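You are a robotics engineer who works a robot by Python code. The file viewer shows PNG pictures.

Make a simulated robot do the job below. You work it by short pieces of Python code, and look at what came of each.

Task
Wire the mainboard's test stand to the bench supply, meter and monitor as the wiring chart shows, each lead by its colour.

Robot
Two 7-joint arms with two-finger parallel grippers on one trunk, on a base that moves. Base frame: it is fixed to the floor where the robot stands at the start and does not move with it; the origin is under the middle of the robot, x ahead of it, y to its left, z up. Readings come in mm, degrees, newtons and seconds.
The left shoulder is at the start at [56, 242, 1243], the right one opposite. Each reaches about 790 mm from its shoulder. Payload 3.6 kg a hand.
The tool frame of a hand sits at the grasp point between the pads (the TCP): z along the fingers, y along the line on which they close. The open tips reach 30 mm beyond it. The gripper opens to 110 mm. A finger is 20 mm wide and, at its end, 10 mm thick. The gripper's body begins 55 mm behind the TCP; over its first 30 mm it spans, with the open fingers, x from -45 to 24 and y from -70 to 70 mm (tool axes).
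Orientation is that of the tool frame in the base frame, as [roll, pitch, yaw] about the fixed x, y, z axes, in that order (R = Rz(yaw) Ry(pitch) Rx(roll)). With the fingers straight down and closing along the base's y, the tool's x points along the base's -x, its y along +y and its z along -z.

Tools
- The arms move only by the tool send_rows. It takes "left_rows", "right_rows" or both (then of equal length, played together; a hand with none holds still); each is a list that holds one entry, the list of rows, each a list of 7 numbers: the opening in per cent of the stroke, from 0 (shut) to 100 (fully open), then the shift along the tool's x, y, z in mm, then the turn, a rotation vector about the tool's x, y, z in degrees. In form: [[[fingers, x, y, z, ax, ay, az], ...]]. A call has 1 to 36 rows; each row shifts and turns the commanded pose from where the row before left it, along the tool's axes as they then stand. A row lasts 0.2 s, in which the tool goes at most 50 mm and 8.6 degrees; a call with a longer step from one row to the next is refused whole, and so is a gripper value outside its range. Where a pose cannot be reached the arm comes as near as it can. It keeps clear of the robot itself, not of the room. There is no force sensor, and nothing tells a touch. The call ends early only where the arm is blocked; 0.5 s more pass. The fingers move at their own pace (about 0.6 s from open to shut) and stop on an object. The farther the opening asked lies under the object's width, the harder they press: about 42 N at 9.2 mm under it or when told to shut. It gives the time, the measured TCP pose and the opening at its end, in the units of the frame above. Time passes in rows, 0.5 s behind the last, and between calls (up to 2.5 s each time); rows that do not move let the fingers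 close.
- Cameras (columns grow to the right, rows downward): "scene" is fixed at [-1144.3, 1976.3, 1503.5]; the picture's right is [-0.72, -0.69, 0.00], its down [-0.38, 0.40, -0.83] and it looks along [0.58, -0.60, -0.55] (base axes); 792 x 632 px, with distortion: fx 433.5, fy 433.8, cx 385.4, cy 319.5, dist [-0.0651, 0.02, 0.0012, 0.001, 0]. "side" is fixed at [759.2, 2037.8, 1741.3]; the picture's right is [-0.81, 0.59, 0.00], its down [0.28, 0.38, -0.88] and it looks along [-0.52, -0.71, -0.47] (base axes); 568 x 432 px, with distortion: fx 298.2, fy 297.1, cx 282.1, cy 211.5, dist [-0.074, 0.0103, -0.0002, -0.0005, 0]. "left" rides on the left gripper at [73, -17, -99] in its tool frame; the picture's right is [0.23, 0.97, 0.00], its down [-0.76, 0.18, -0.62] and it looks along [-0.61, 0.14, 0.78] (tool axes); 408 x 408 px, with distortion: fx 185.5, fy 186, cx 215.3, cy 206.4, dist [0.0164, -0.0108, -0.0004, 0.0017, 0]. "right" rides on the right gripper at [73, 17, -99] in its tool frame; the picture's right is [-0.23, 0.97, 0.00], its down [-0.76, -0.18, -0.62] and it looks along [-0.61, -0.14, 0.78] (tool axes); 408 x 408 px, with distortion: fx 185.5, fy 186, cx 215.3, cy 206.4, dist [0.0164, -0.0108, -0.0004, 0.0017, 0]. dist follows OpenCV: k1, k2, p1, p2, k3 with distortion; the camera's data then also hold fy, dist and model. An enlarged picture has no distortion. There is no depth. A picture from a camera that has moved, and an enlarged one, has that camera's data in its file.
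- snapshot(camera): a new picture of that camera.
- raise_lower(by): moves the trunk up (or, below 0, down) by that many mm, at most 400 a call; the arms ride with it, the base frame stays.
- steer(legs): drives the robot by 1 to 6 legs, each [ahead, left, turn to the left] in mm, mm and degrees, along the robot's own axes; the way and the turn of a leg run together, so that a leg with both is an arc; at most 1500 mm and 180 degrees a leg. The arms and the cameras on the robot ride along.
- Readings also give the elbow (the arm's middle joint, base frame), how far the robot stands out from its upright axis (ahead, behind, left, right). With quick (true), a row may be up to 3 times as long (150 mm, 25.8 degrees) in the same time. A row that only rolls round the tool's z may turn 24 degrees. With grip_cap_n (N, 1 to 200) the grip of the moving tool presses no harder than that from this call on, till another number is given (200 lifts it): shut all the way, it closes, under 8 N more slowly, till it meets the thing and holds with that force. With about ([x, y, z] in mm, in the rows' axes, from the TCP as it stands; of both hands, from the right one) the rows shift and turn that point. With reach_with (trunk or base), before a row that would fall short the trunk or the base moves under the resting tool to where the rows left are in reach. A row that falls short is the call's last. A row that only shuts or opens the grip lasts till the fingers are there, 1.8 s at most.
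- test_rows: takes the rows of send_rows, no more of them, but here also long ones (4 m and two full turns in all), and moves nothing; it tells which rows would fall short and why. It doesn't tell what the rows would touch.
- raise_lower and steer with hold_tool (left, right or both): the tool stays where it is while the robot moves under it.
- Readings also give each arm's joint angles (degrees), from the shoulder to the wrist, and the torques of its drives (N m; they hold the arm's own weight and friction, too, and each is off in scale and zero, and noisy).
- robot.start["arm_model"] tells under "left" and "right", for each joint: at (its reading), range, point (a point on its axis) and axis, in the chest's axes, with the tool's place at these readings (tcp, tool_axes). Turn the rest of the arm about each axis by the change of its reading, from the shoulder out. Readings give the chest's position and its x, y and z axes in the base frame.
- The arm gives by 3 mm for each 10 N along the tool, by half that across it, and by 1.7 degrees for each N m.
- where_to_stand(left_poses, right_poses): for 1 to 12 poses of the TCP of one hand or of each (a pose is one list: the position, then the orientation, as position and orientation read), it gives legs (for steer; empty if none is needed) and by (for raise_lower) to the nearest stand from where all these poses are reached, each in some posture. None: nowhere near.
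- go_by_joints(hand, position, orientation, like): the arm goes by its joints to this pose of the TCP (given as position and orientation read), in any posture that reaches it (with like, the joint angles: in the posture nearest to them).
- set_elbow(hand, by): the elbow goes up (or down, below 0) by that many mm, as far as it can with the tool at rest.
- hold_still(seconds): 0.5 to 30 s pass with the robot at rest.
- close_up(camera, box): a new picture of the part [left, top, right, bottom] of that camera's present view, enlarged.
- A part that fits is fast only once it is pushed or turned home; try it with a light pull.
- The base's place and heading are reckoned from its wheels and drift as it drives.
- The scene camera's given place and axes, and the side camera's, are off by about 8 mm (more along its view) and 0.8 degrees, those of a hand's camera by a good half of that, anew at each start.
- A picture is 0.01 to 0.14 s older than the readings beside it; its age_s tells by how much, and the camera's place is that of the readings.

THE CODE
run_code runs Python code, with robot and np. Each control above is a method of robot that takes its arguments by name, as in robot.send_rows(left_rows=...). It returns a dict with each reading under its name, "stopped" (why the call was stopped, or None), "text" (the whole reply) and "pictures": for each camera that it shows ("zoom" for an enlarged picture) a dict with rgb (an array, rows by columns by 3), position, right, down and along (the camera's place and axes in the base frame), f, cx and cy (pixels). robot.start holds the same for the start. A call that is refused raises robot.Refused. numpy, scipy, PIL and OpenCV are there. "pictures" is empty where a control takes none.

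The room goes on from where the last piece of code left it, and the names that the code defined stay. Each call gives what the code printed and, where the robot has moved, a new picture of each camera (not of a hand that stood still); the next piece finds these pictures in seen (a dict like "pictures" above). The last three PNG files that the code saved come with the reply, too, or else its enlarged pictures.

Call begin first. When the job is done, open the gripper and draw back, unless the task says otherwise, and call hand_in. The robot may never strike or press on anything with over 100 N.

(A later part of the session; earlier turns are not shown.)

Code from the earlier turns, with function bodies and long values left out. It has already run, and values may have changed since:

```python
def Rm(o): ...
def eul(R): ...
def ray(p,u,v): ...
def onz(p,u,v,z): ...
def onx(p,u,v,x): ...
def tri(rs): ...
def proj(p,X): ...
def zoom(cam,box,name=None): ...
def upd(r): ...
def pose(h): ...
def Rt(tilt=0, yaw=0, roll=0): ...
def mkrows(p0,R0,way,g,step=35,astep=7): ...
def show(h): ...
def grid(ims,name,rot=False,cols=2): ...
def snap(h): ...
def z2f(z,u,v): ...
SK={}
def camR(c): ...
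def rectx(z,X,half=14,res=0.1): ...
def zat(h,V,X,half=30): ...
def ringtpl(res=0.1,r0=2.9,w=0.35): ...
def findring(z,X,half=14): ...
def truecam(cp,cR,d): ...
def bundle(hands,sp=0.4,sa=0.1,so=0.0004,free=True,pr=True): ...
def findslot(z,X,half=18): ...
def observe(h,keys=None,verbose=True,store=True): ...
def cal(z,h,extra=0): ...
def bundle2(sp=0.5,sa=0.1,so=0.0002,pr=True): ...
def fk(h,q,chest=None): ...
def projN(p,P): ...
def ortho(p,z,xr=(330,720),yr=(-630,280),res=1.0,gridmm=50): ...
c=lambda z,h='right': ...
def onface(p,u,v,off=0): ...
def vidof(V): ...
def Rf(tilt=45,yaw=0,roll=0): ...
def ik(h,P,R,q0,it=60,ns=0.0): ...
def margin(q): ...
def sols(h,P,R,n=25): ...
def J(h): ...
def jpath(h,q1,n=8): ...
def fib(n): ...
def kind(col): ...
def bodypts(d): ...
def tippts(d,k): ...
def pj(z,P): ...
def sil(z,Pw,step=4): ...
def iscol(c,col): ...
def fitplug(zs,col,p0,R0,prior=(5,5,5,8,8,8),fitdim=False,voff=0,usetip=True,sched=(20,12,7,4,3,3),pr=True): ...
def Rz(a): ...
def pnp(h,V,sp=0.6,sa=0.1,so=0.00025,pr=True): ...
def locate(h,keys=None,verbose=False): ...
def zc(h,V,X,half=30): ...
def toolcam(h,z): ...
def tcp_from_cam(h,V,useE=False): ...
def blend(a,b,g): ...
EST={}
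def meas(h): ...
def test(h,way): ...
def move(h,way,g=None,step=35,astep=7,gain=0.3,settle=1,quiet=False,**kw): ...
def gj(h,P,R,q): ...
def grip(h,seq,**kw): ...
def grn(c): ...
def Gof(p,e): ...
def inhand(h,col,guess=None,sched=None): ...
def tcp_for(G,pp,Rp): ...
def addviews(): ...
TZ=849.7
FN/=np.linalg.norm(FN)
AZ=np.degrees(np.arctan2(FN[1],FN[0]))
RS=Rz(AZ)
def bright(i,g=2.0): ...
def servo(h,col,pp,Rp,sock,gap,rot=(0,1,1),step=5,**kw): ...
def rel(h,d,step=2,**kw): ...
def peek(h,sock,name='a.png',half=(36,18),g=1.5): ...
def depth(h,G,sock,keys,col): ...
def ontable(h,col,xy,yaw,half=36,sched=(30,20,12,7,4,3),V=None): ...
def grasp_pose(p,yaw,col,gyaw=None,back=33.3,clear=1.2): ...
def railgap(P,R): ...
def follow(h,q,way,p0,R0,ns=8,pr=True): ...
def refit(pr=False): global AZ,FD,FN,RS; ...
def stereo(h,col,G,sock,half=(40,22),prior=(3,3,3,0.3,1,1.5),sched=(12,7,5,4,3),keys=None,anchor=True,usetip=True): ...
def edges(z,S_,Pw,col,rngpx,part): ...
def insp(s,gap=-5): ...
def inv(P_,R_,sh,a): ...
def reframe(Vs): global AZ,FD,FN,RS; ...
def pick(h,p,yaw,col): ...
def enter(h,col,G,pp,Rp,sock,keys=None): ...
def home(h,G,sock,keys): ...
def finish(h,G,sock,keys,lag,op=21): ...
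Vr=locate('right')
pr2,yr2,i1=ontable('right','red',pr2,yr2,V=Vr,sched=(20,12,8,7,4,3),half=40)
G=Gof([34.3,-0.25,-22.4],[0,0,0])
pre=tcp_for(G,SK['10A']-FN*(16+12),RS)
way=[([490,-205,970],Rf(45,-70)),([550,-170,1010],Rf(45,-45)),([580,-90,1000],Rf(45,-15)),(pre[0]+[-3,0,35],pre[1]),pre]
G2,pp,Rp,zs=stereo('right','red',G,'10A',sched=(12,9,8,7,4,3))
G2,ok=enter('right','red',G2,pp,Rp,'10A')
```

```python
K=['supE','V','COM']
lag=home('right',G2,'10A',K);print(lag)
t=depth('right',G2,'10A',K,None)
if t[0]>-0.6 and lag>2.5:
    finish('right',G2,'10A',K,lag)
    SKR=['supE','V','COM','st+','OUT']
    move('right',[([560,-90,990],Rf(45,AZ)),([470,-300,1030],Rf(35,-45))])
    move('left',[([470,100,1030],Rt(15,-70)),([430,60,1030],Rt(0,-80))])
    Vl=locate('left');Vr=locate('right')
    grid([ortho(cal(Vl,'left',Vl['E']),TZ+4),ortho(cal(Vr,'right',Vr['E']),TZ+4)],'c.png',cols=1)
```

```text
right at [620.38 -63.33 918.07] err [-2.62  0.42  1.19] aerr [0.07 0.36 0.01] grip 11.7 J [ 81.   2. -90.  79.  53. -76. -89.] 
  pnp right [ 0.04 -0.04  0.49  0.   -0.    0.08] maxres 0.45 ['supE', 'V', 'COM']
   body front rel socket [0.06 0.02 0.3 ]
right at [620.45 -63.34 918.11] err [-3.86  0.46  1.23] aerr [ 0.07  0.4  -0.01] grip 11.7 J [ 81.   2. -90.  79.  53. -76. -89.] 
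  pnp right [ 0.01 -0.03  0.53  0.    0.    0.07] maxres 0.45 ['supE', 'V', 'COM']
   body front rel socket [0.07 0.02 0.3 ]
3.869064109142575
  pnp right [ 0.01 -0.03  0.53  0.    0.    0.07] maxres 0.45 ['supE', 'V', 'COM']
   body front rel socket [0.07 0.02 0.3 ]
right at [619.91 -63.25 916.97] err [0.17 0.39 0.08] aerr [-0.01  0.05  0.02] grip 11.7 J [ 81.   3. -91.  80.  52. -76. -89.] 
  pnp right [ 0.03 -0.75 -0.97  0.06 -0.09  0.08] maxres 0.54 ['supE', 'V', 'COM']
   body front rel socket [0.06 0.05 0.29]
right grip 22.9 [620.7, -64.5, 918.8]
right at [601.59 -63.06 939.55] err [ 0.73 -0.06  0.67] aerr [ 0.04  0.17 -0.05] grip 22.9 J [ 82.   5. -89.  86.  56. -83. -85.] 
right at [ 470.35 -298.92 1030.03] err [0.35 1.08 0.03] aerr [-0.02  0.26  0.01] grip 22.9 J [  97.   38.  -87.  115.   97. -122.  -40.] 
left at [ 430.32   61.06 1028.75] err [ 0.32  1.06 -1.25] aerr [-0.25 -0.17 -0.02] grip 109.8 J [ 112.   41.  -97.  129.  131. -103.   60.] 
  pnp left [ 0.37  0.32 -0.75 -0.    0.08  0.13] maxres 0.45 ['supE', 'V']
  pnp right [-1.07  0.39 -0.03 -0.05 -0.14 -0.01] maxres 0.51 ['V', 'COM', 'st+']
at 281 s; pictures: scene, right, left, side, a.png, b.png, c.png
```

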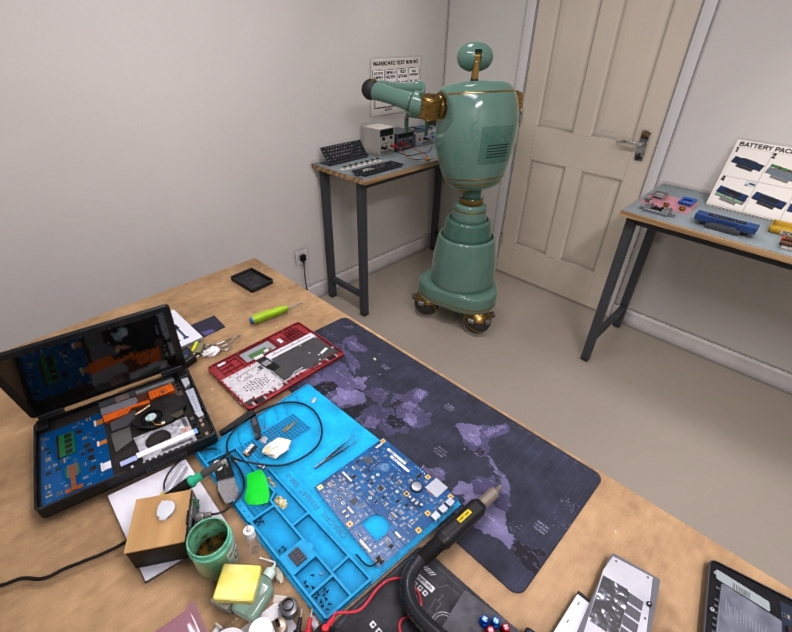

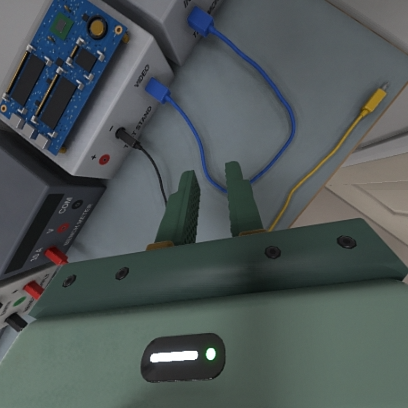

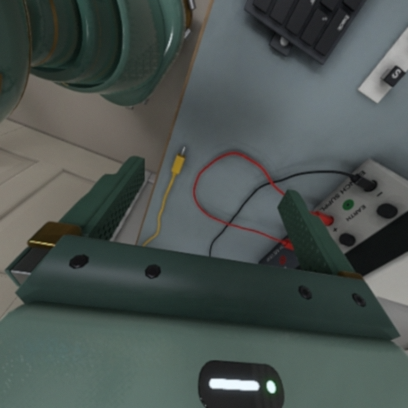

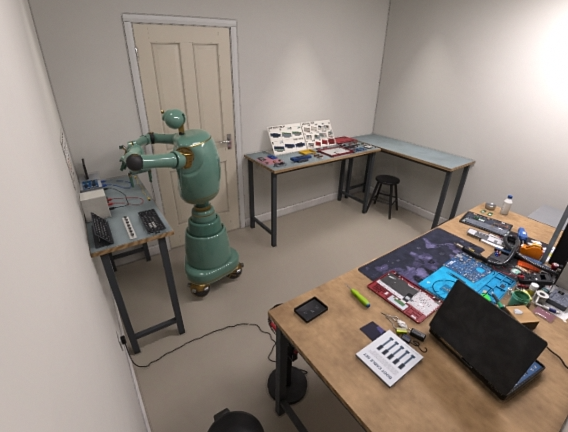

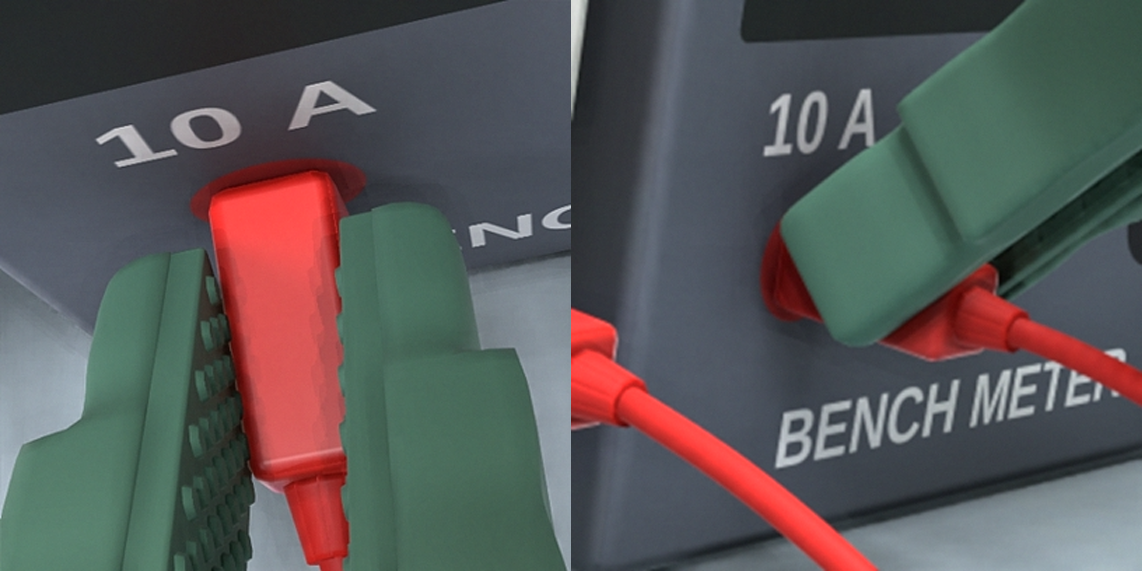

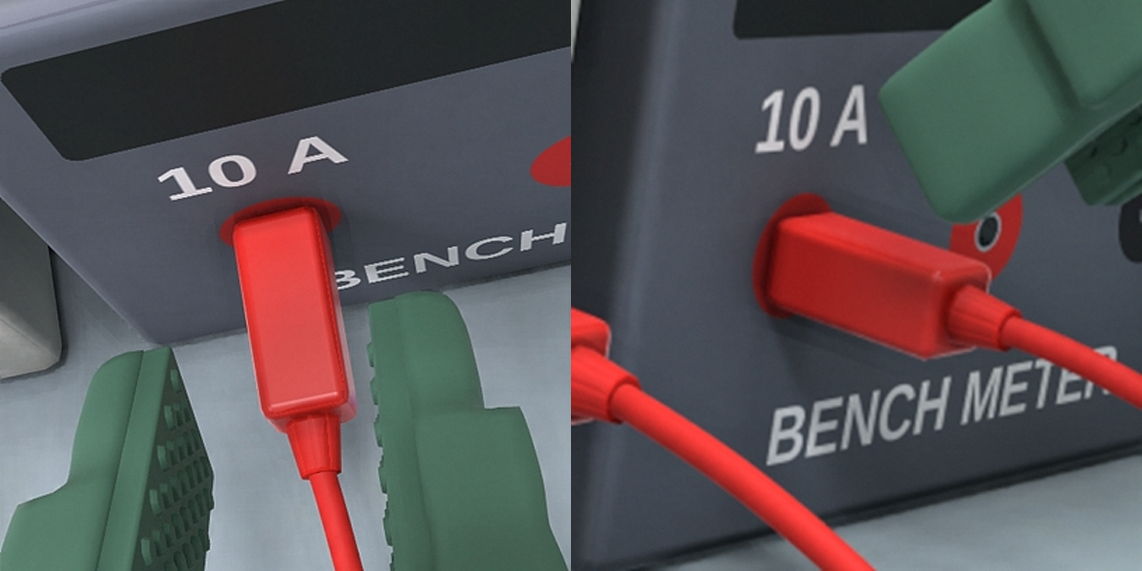

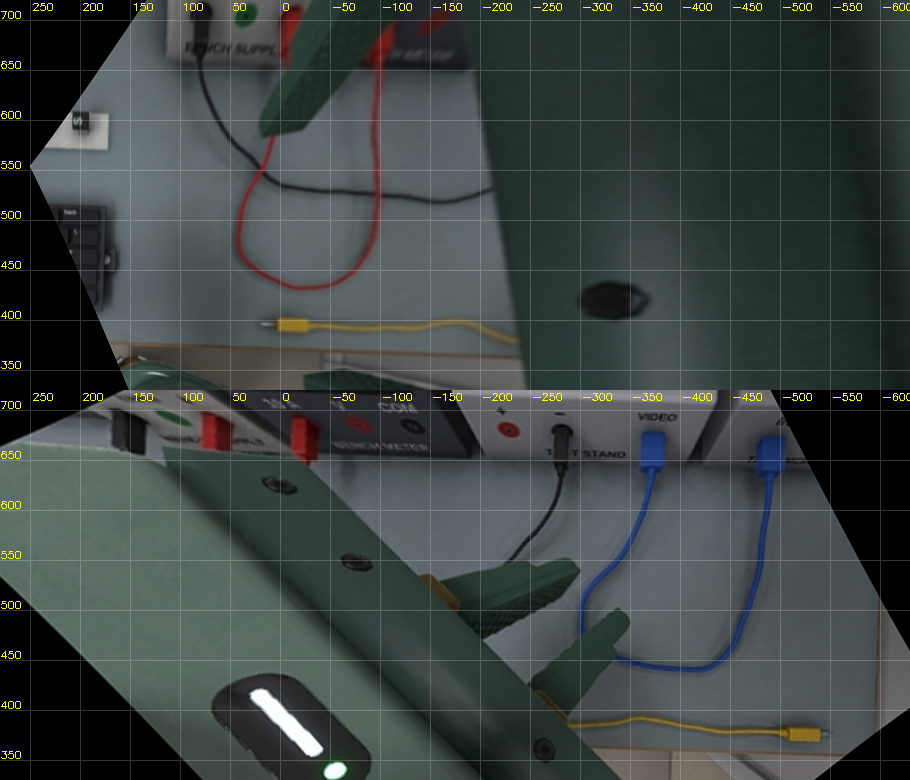

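```python
py,yy_,i1=ontable('left','yellow',(396,4),88,V=Vl,half=30)
Pg,Rg=grasp_pose(py,yy_,'yellow')
wr=[([460,-380,1030],Rt(0,100)),([480,-400,1000],Rt(25,65)),([485,-400,960],Rt(36,60))]
print(test('right',wr));follow('right',J('right'),wr,*EST['right'])
pre=insp('COM',28)
way=[([410,10,990],Rf(15,yy_)),(Pg+[0,0,32],Rg)]
print(test('left',way+[(Pg,Rg),(Pg+[30,0,80],Rf(45,75)),([530,-110,990],Rf(45,30)),pre,insp('COM')]))
```

```text
plug yellow p [396.95   5.76 856.11] eul [-0.    0.02 87.92] n [(0, 0, 73), (0, 1, 27)] med res px 0.40 
every row is in reach
[ 460. -380. 1030.] [ 103.   44.  -90.   86.  131. -115.  -40.] 33 [ 183. -461. 1201.]
[ 480. -400. 1000.] [  88.   48.  -74.   76.  133. -100.  -29.] 30 [ 158. -473. 1146.]
[ 485. -400.  960.] [ 74.  49. -61.  75. 131. -92. -35.] 30 [ 141. -471. 1099.]
left hand would fall short: row 14, 15, 16 (row 14: the arm would meet the other arm; short by 23.0 mm and 7.0 degrees; another posture of the arm reaches the last pose; with reach_with the robot looks for a place from which the rows are in reach)
at 281 s; pictures: scene, side, 1256_zoom.png
```

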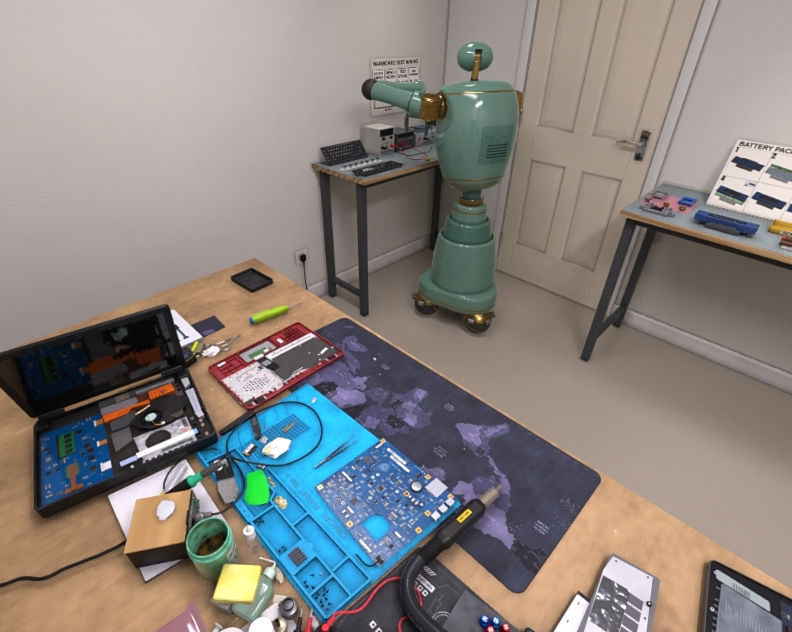

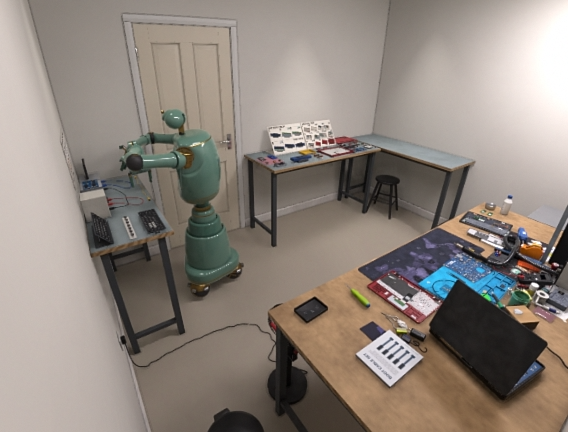

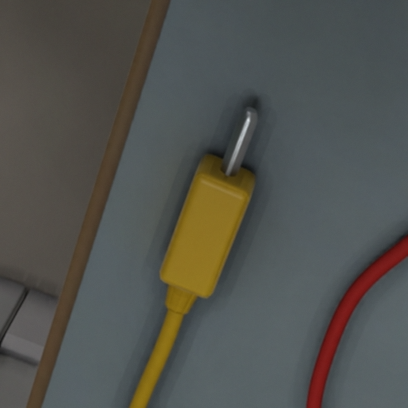

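```python
move('right',wr,g=100)
t=test('left',way+[(Pg,Rg),(Pg+[30,0,80],Rf(45,75)),([530,-110,990],Rf(45,30)),pre,insp('COM')]);print(t)
if t.startswith('every'):
    move('left',way,g=23)
    Vl=locate('left')
    py,yy_,i1=ontable('left','yellow',py,yy_,V=Vl,sched=(20,12,8,7,4,3),half=40)
    grid([i1],'a.png',cols=1)
```

```text
right at [ 485.62 -401.31  961.57] err [ 0.62 -1.31  1.57] aerr [-0.17 -0.34  0.14] grip 109.6 J [ 80.  51. -72.  75. 134. -86. -39.] 
every row is in reach
left at [397.1  -27.18 912.35] err [1.35 0.34 1.15] aerr [0.01 0.36 0.37] grip 24.9 J [ 105.  -10. -124.   84.  158. -124.   58.] 
plug yellow p [397.7    5.87 856.1 ] eul [ 0.02 -0.01 88.87] n [(0, 0, 66), (0, 1, 47)] med res px 0.29
at 287 s; pictures: scene, right, left, side, a.png
```

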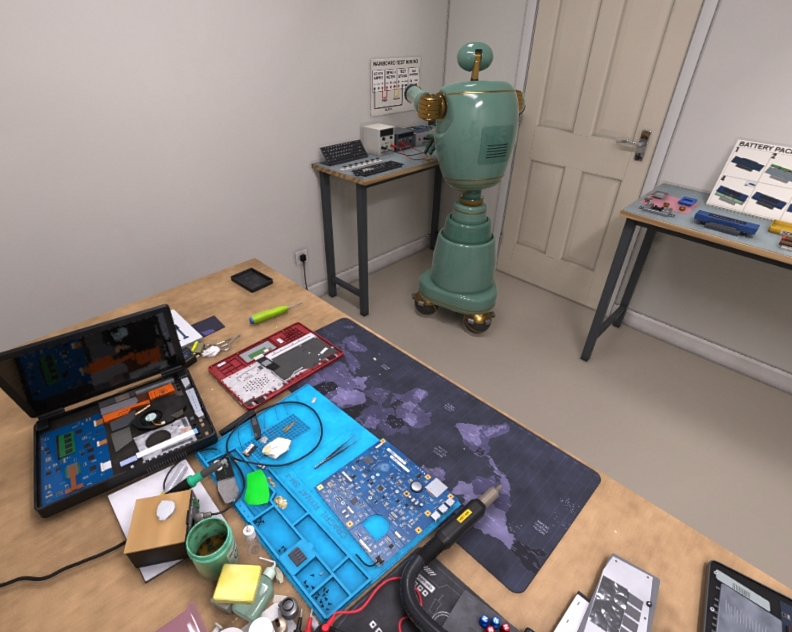

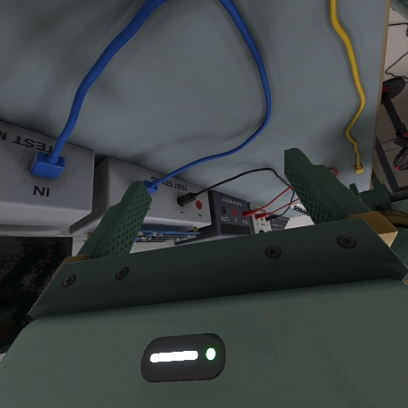

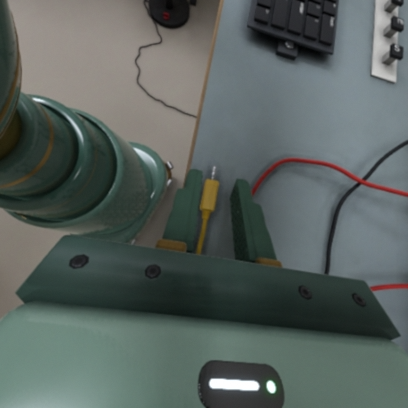

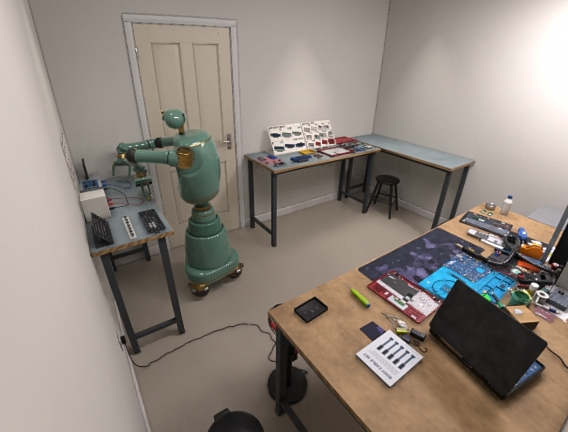

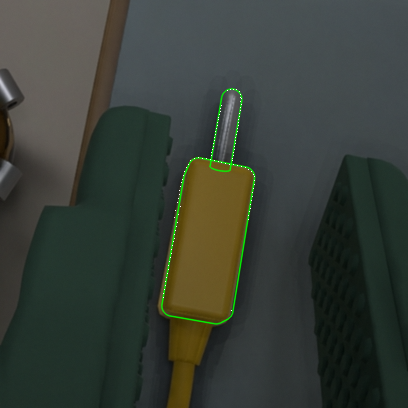

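```python
G,Pg,Rg=pick('left',py,88,'yellow')
pre=tcp_for(G,SK['COM']-FN*(16+12),RS);print(pre[0])
way=[([450,-55,955],Rf(45,72)),([540,-115,965],Rf(45,35)),(pre[0]+[-3,0,25],pre[1]),pre]
print(test('left',way+[(pre[0]+FN*35,pre[1])]))
move('left',way,step=18,astep=5)
G2,pp,Rp,zs=stereo('left','yellow',G,'COM',sched=(12,9,8,7,4,3))
```

```text
left at [396.18 -28.01 880.15] err [-0.36 -0.6   0.95] aerr [-0.09  0.3   0.21] grip 24.9 J [  99.  -10. -123.   81.  153. -126.   60.] 
left grip 11.9 [396.5, -28.1, 880.5]
in hand (level frame) [ 33.46   0.47 -23.12] eul [0.02 0.11 0.1 ]
left at [397.34 -27.26 908.86] err [ 0.8   0.15 -0.34] aerr [ 0.   -0.15  0.1 ] grip 11.9 J [ 103.   -9. -121.   84.  157. -128.   62.] 
[ 590.94 -155.16  917.48]
every row is in reach
left at [ 590.77 -156.16  917.85] err [-0.16 -1.    0.37] aerr [ 0.22 -0.03  0.27] grip 11.9 J [  85.    2.  -96.   78.   68. -107.  -44.] 
  pnp left [-0.37 -0.26  0.35  0.02 -0.01 -0.08] maxres 0.28 ['V', 'COM', 'st+']
  pnp right [ 0.29 -0.52  0.28 -0.01 -0.03  0.11] maxres 0.83 ['V', 'COM', 'st+']
   anchor px [0.03 0.07]
   anchor px [0.33 0.04]
plug yellow p [ 624.3  -156.05  893.97] eul [ 0.17 -0.73 -1.81] n [(0, 0, 41), (0, 1, 46), (1, 0, 37), (1, 1, 27)] med res px 0.28 
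tip rel socket (in,left,up) [-11.68  -0.16  -0.3 ] plug eul rel [ 0.17 -0.73  0.15] | in hand [ 33.58   0.53 -24.05] [-0.06 -0.69 -0.1 ]
at 297 s; pictures: scene, left, side, c.png, a.png
```

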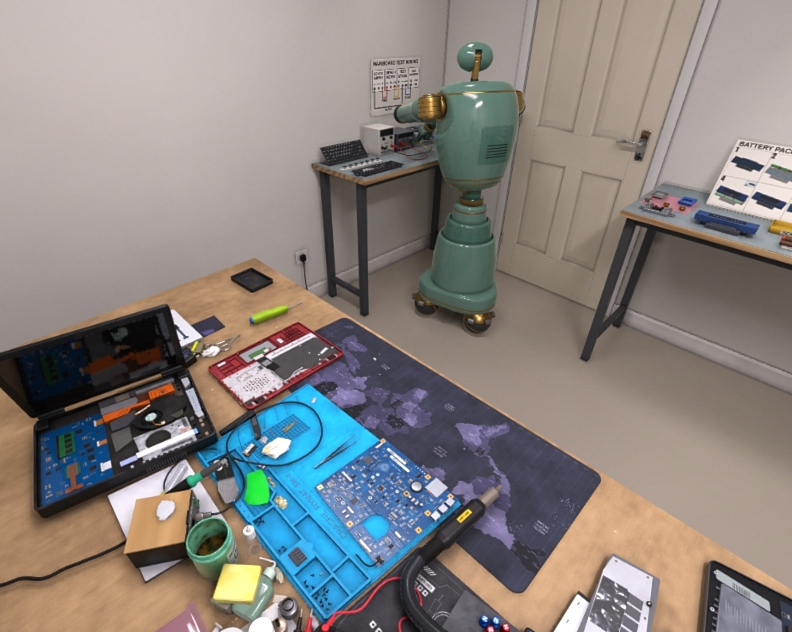

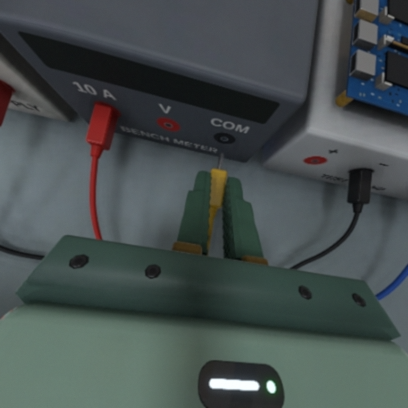

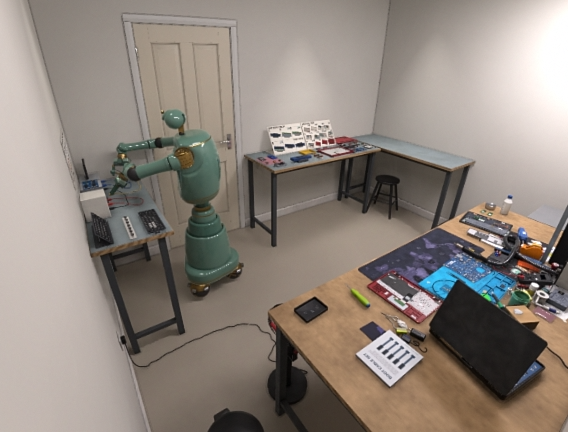

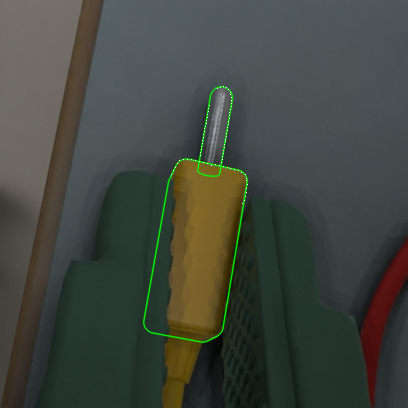

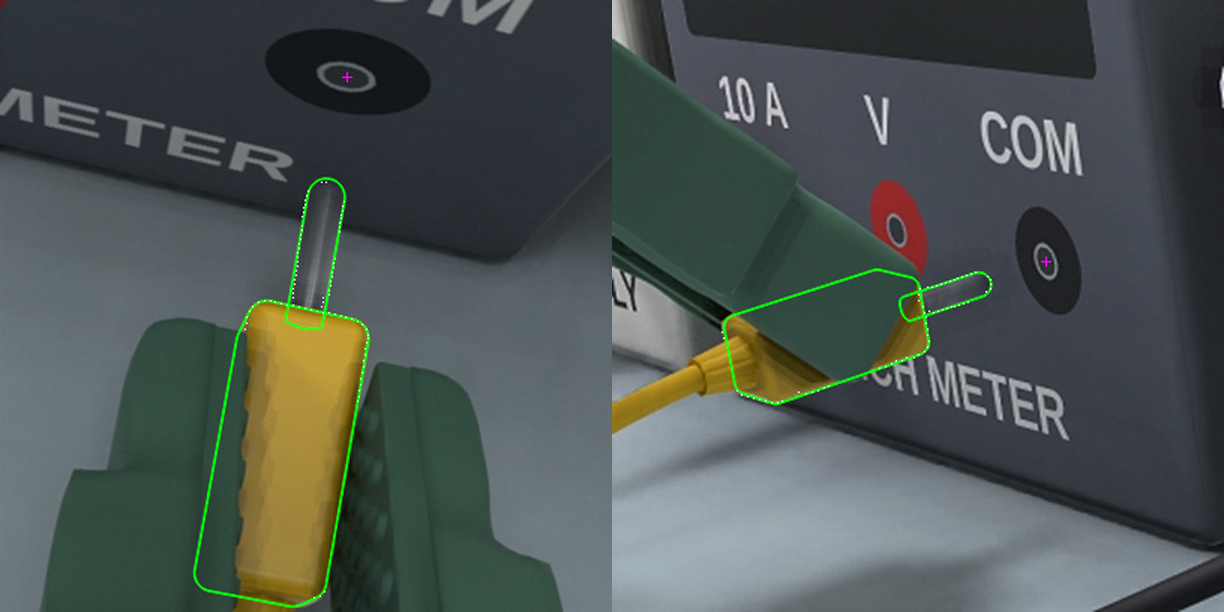

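```python
G2,ok=enter('left','yellow',G2,pp,Rp,'COM')
```

```text
left at [ 596.15 -157.06  919.18] err [-0.14 -1.67  0.85] aerr [-0.28 -0.13 -0.35] grip 11.9 J [  86.    2.  -96.   78.   67. -106.  -46.] 
  pnp left [-1.43  0.28 -0.13 -0.01 -0.07 -0.07] maxres 0.24 ['V', 'COM', 'st+']
  pnp right [ 0.23 -0.49  0.24  0.02 -0.02  0.07] maxres 0.76 ['COM', 'st+']
   anchor px [-0.02 -0.07]
   anchor px [ 0.36 -0.34]
plug yellow p [ 629.26 -156.9   894.63] eul [-0.27 -0.47 -2.3 ] n [(0, 0, 39), (0, 1, 45), (1, 0, 39), (1, 1, 23)] med res px 0.31 
tip rel socket (in,left,up) [-6.7  -0.99  0.28] plug eul rel [-0.27 -0.47 -0.34] | in hand [ 33.58   0.54 -24.  ] [-0.12 -0.84 -0.09]
left at [ 600.07 -154.68  918.99] err [-0.6   0.38  0.69] aerr [-0.1  -0.11 -0.2 ] grip 11.9 J [  86.    2.  -96.   77.   67. -105.  -47.] 
left at [ 606.94 -155.42  918.87] err [-1.73 -0.09  0.57] aerr [-0.08 -0.12 -0.14] grip 11.9 J [  86.    2.  -96.   75.   66. -103.  -49.]
at 301 s; pictures: scene, left, side, a.png, b.png
```

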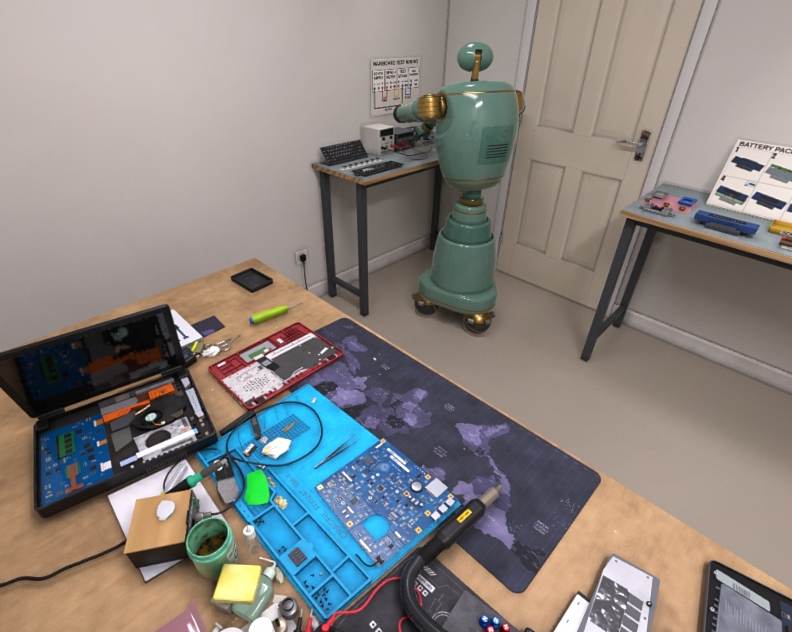

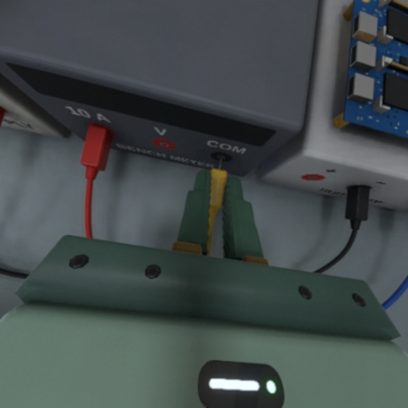

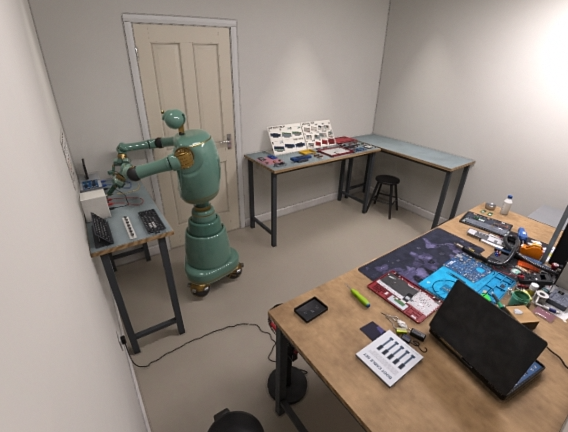

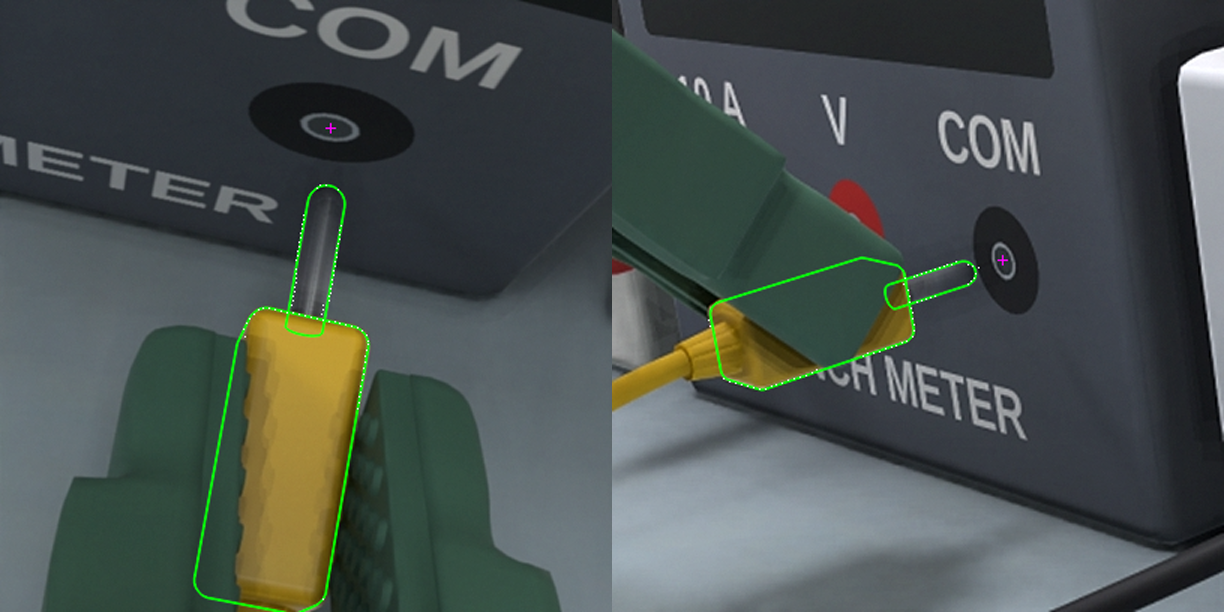

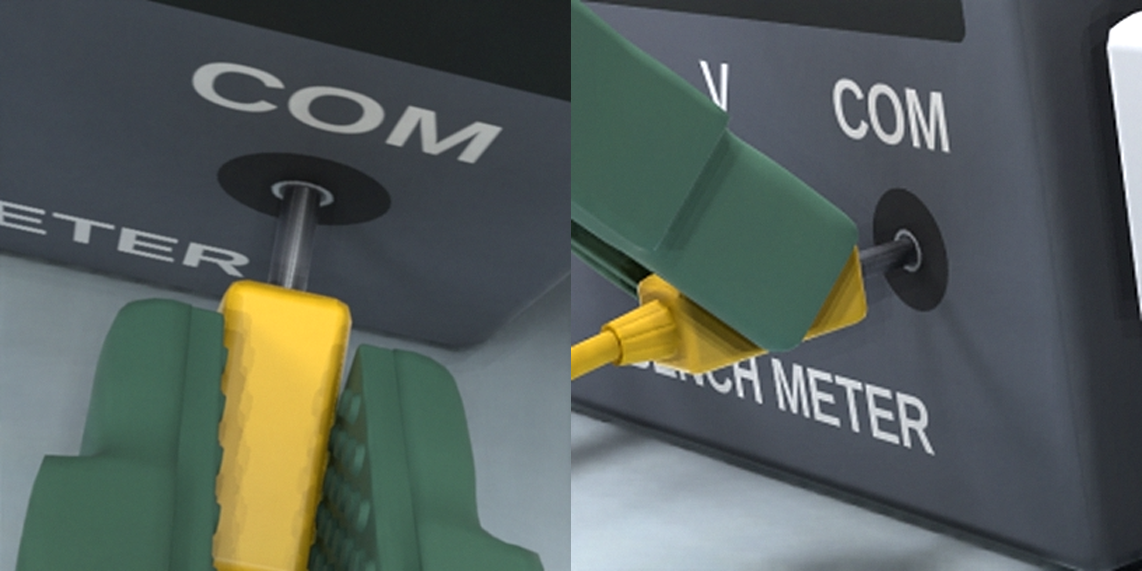

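```python
K=['supE','V','st+']
lag=home('left',G2,'COM',K);print(lag)
t=depth('left',G2,'COM',K,None)
if t[0]>-0.6 and lag>2.5:
    finish('left',G2,'COM',K,lag)
    SKR=['supE','V','st+','OUT']
    way=[([550,-120,1000],Rf(45,0)),([500,0,1030],Rf(15,60)),([480,30,1020],Rt(10,-85)),([490,10,965],Rt(34,-60))]
    print(test('left',way));move('left',way,g=100)
    wr=[([450,-420,1020],Rt(10,75)),([410,-460,990],Rf(25,-92))]
    print(test('right',wr));move('right',wr)
    Vr=locate('right')
    grid([ortho(cal(Vr,'right',Vr['E']),TZ+4,xr=(330,720),yr=(-630,-200))],'c.png',cols=1)
```

```text
left at [ 617.54 -156.44  918.87] err [-5.12 -0.62  0.56] aerr [-0.14  0.29 -0.2 ] grip 11.9 J [  86.    2.  -96.   73.   66. -101.  -52.] 
  pnp left [-1.03 -0.32  0.15  0.03 -0.06 -0.1 ] maxres 0.27 ['V', 'st+']
   body front rel socket [-0.86  0.04 -0.01]
left at [ 618.43 -155.97  918.95] err [-5.53 -0.11  0.64] aerr [-0.09  0.41 -0.06] grip 11.9 J [  86.    2.  -96.   72.   66. -101.  -52.] 
  pnp left [-0.36 -0.45 -0.02  0.04 -0.02 -0.08] maxres 0.26 ['V', 'st+']
   body front rel socket [ 0.27  0.04 -0.13]
5.5239333900885565
  pnp left [-0.36 -0.45 -0.02  0.04 -0.02 -0.08] maxres 0.26 ['V', 'st+']
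   body front rel socket [ 0.27  0.04 -0.13]
left at [ 618.09 -155.26  918.33] err [0.36 0.38 0.03] aerr [-0.18 -0.26 -0.16] grip 11.9 J [  86.    2.  -96.   73.   65. -101.  -51.] 
  pnp left [ 0.56 -0.51 -0.1   0.04  0.05 -0.04] maxres 0.16 ['V', 'st+']
   body front rel socket [ 0.29  0.11 -0.27]
left grip 22.6 [618.0, -155.3, 918.7]
left at [ 598.33 -155.74  941.75] err [-0.52 -0.75  1.44] aerr [ 0.04  0.   -0.25] grip 22.6 J [  87.    3.  -94.   79.   70. -108.  -47.] 
every row is in reach
left at [490.18  11.37 963.08] err [ 0.18  1.37 -1.92] aerr [-0.08  0.    0.2 ] grip 109.9 J [ 84.  50. -87. 133.  75. -78.  71.] 
every row is in reach
right at [ 411.23 -459.16  989.82] err [ 1.23  0.84 -0.18] aerr [-0.28  0.13 -0.25] grip 109.6 J [  97.   52.  -91.   99.  110. -124.  -19.] 
  pnp right [-0.47  0.04 -0.46  0.01 -0.11 -0.02] maxres 0.1 ['OUT']
at 318 s; pictures: scene, right, left, side, a.png, b.png, c.png
```

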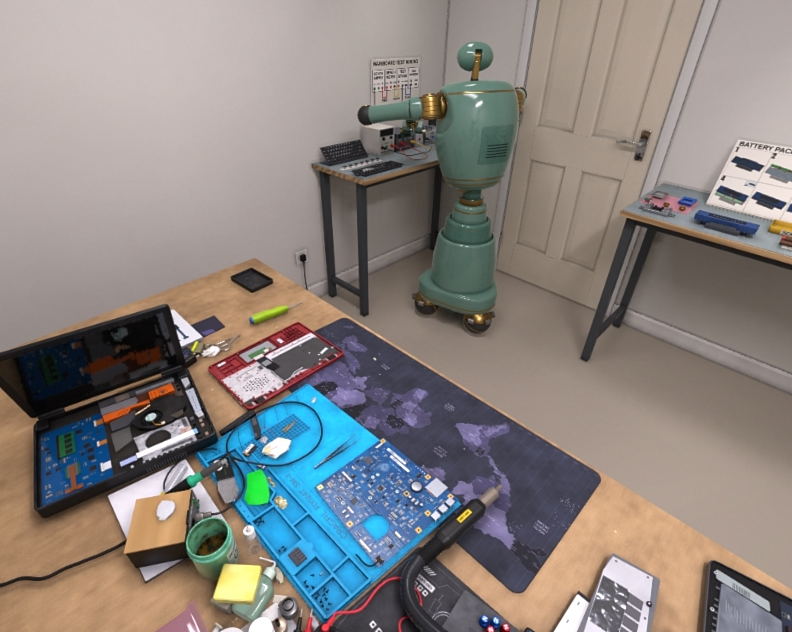

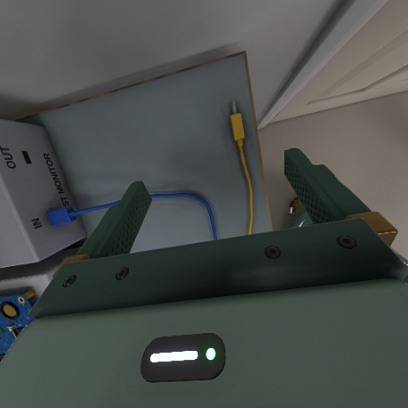

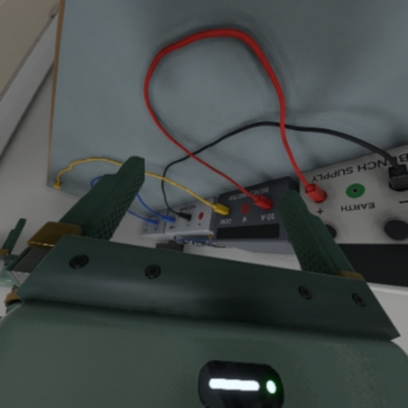

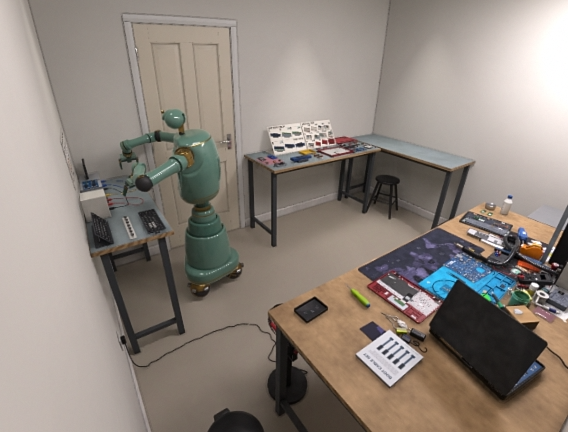

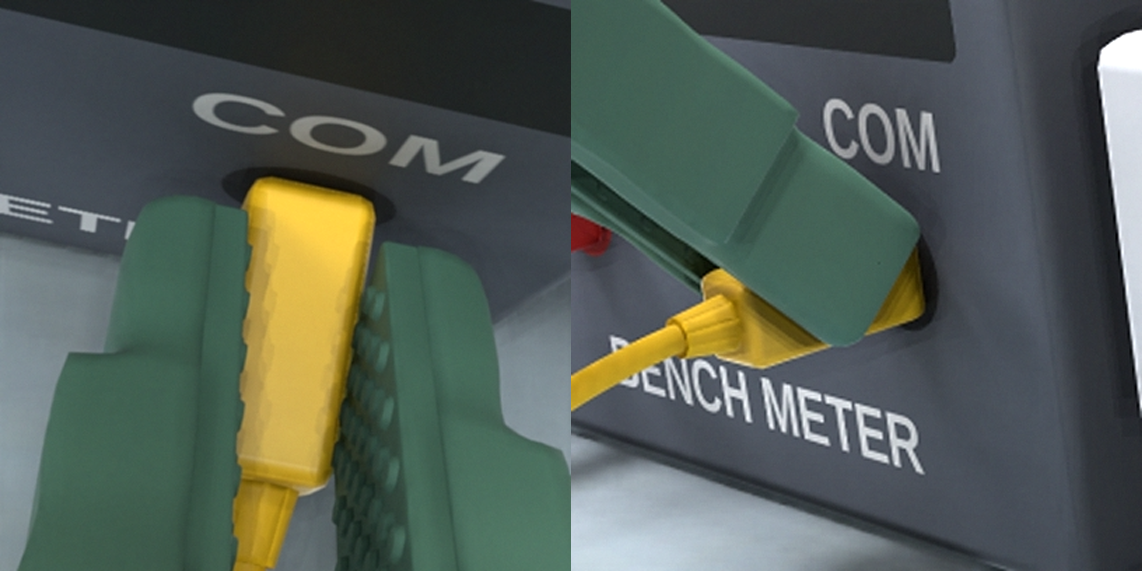

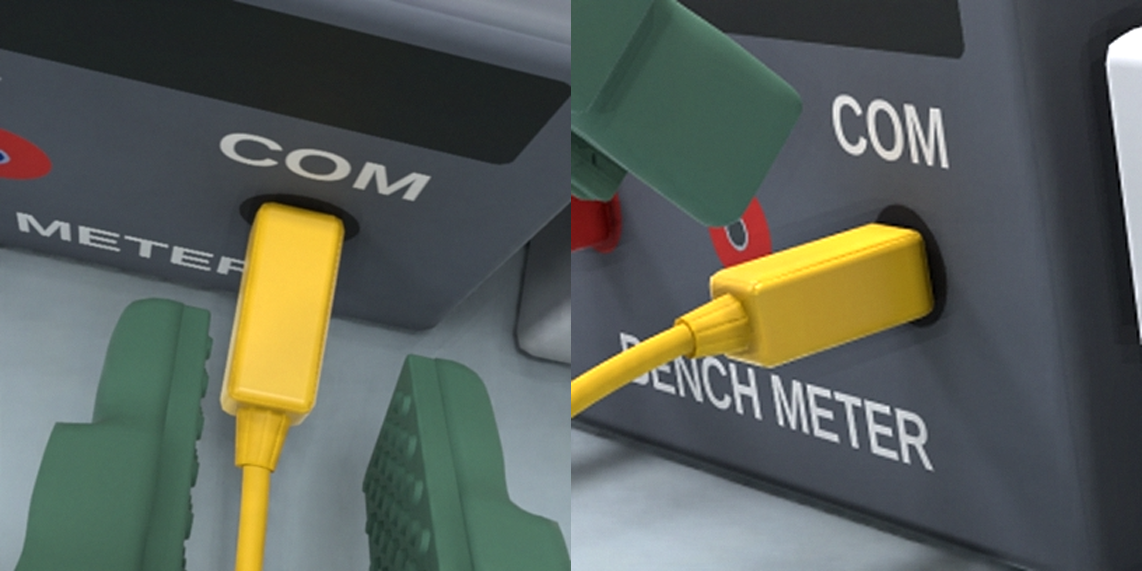

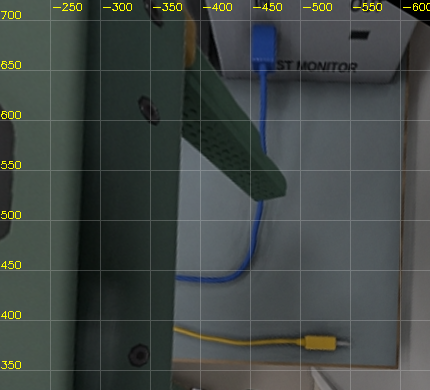

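```python
py2,yy2,i1=ontable('right','yellow',(377,-535),-92,V=Vr,half=36)
Pg,Rg=grasp_pose(py2,yy2,'yellow')
pre=insp('st+',28)
carry=lambda pre:[([410,-480,960],Rf(45,-80)),([480,-400,1000],Rf(45,-55)),([565,-280,1000],Rf(45,-20)),(pre[0]+[-3,0,35],pre[1]),pre]
t=test('right',[(Pg+[0,0,32],Rg),(Pg,Rg)]+carry(pre)+[insp('st+')]);print(t)
if t.startswith('every'):
    move('right',[(Pg+[0,0,60],Rg),(Pg+[0,0,32],Rg)],g=24)
    Vr=locate('right')
    py2,yy2,i2=ontable('right','yellow',py2,yy2,V=Vr,sched=(20,12,8,7,4,3),half=40)
    grid([i1,i2],'b.png')
    G,Pg,Rg=pick('right',py2,yy2,'yellow')
```

```text
plug yellow p [ 377.14 -533.38  856.1 ] eul [  0.03   0.03 -91.82] n [(0, 0, 50), (0, 1, 51)] med res px 0.16 
every row is in reach
right at [ 378.17 -499.3   911.19] err [-0.02  0.79 -0.01] aerr [ 0.1   0.12 -0.08] grip 26.3 J [  87.   53. -100.  102.   85. -123.  -12.] 
plug yellow p [ 376.02 -533.17  856.1 ] eul [  0.19   0.01 -92.56] n [(0, 0, 56), (0, 1, 51)] med res px 0.18 
right at [ 376.7 -500.6  879.1] err [-0.81 -0.69 -0.1 ] aerr [-0.18 -0.14  0.17] grip 26.3 J [  86.   51. -103.  100.   81. -119.  -11.] 
right grip 11.9 [376.5, -500.1, 880.0]
in hand (level frame) [ 33.06  -0.19 -23.16] eul [0.06 0.2  0.74]
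right at [ 377.94 -500.08  909.47] err [ 0.43 -0.17  0.27] aerr [-0.04  0.03  0.15] grip 11.9 J [  89.   53. -102.  102.   85. -123.  -11.]
at 323 s; pictures: scene, right, side, b.png, c.png
```

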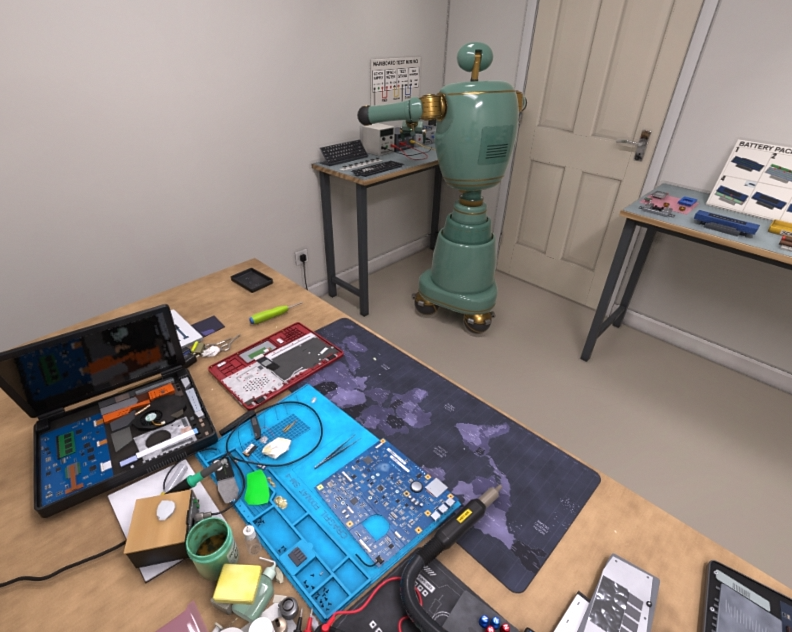

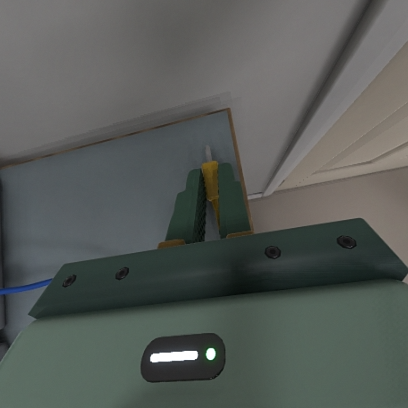

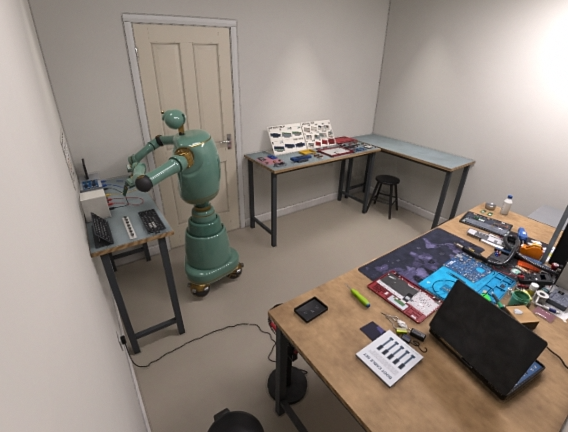

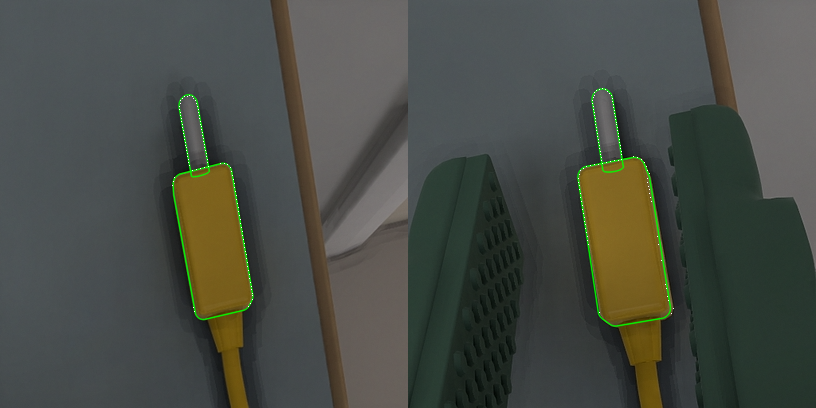

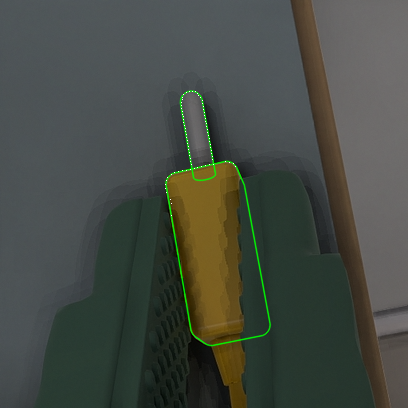

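```python
pre=tcp_for(G,SK['st+']-FN*(16+12),RS);print(pre[0])
move('right',carry(pre),step=18,astep=5)
G2,pp,Rp,zs=stereo('right','yellow',G,'st+',sched=(12,9,8,7,4,3))
```

```text
[ 588.54 -237.55  917.4 ]
right at [ 589.47 -237.84  916.37] err [ 0.92 -0.29 -1.03] aerr [-0.21  0.09 -0.16] grip 11.7 J [  84.   30.  -92.   94.   54.  -64. -100.] 
  pnp right [-0.38 -1.13 -0.47  0.08 -0.02 -0.04] maxres 0.26 ['V', 'st+']
  pnp left [-0.05  0.53 -0.47 -0.07 -0.02  0.02] maxres 0.18 ['supE', 'V', 'st+']
   anchor px [0.03 0.11]
   anchor px [0.02 0.02]
plug yellow p [ 623.14 -238.93  893.35] eul [-0.22  0.1  -2.09] n [(0, 0, 37), (0, 1, 44), (1, 0, 31), (1, 1, 16)] med res px 0.25 
tip rel socket (in,left,up) [-10.03  -0.03  -1.08] plug eul rel [-0.22  0.1  -0.13] | in hand [ 33.2   -0.32 -23.74] [-0.01  0.11  0.02]
at 329 s; pictures: scene, right, side, a.png
```

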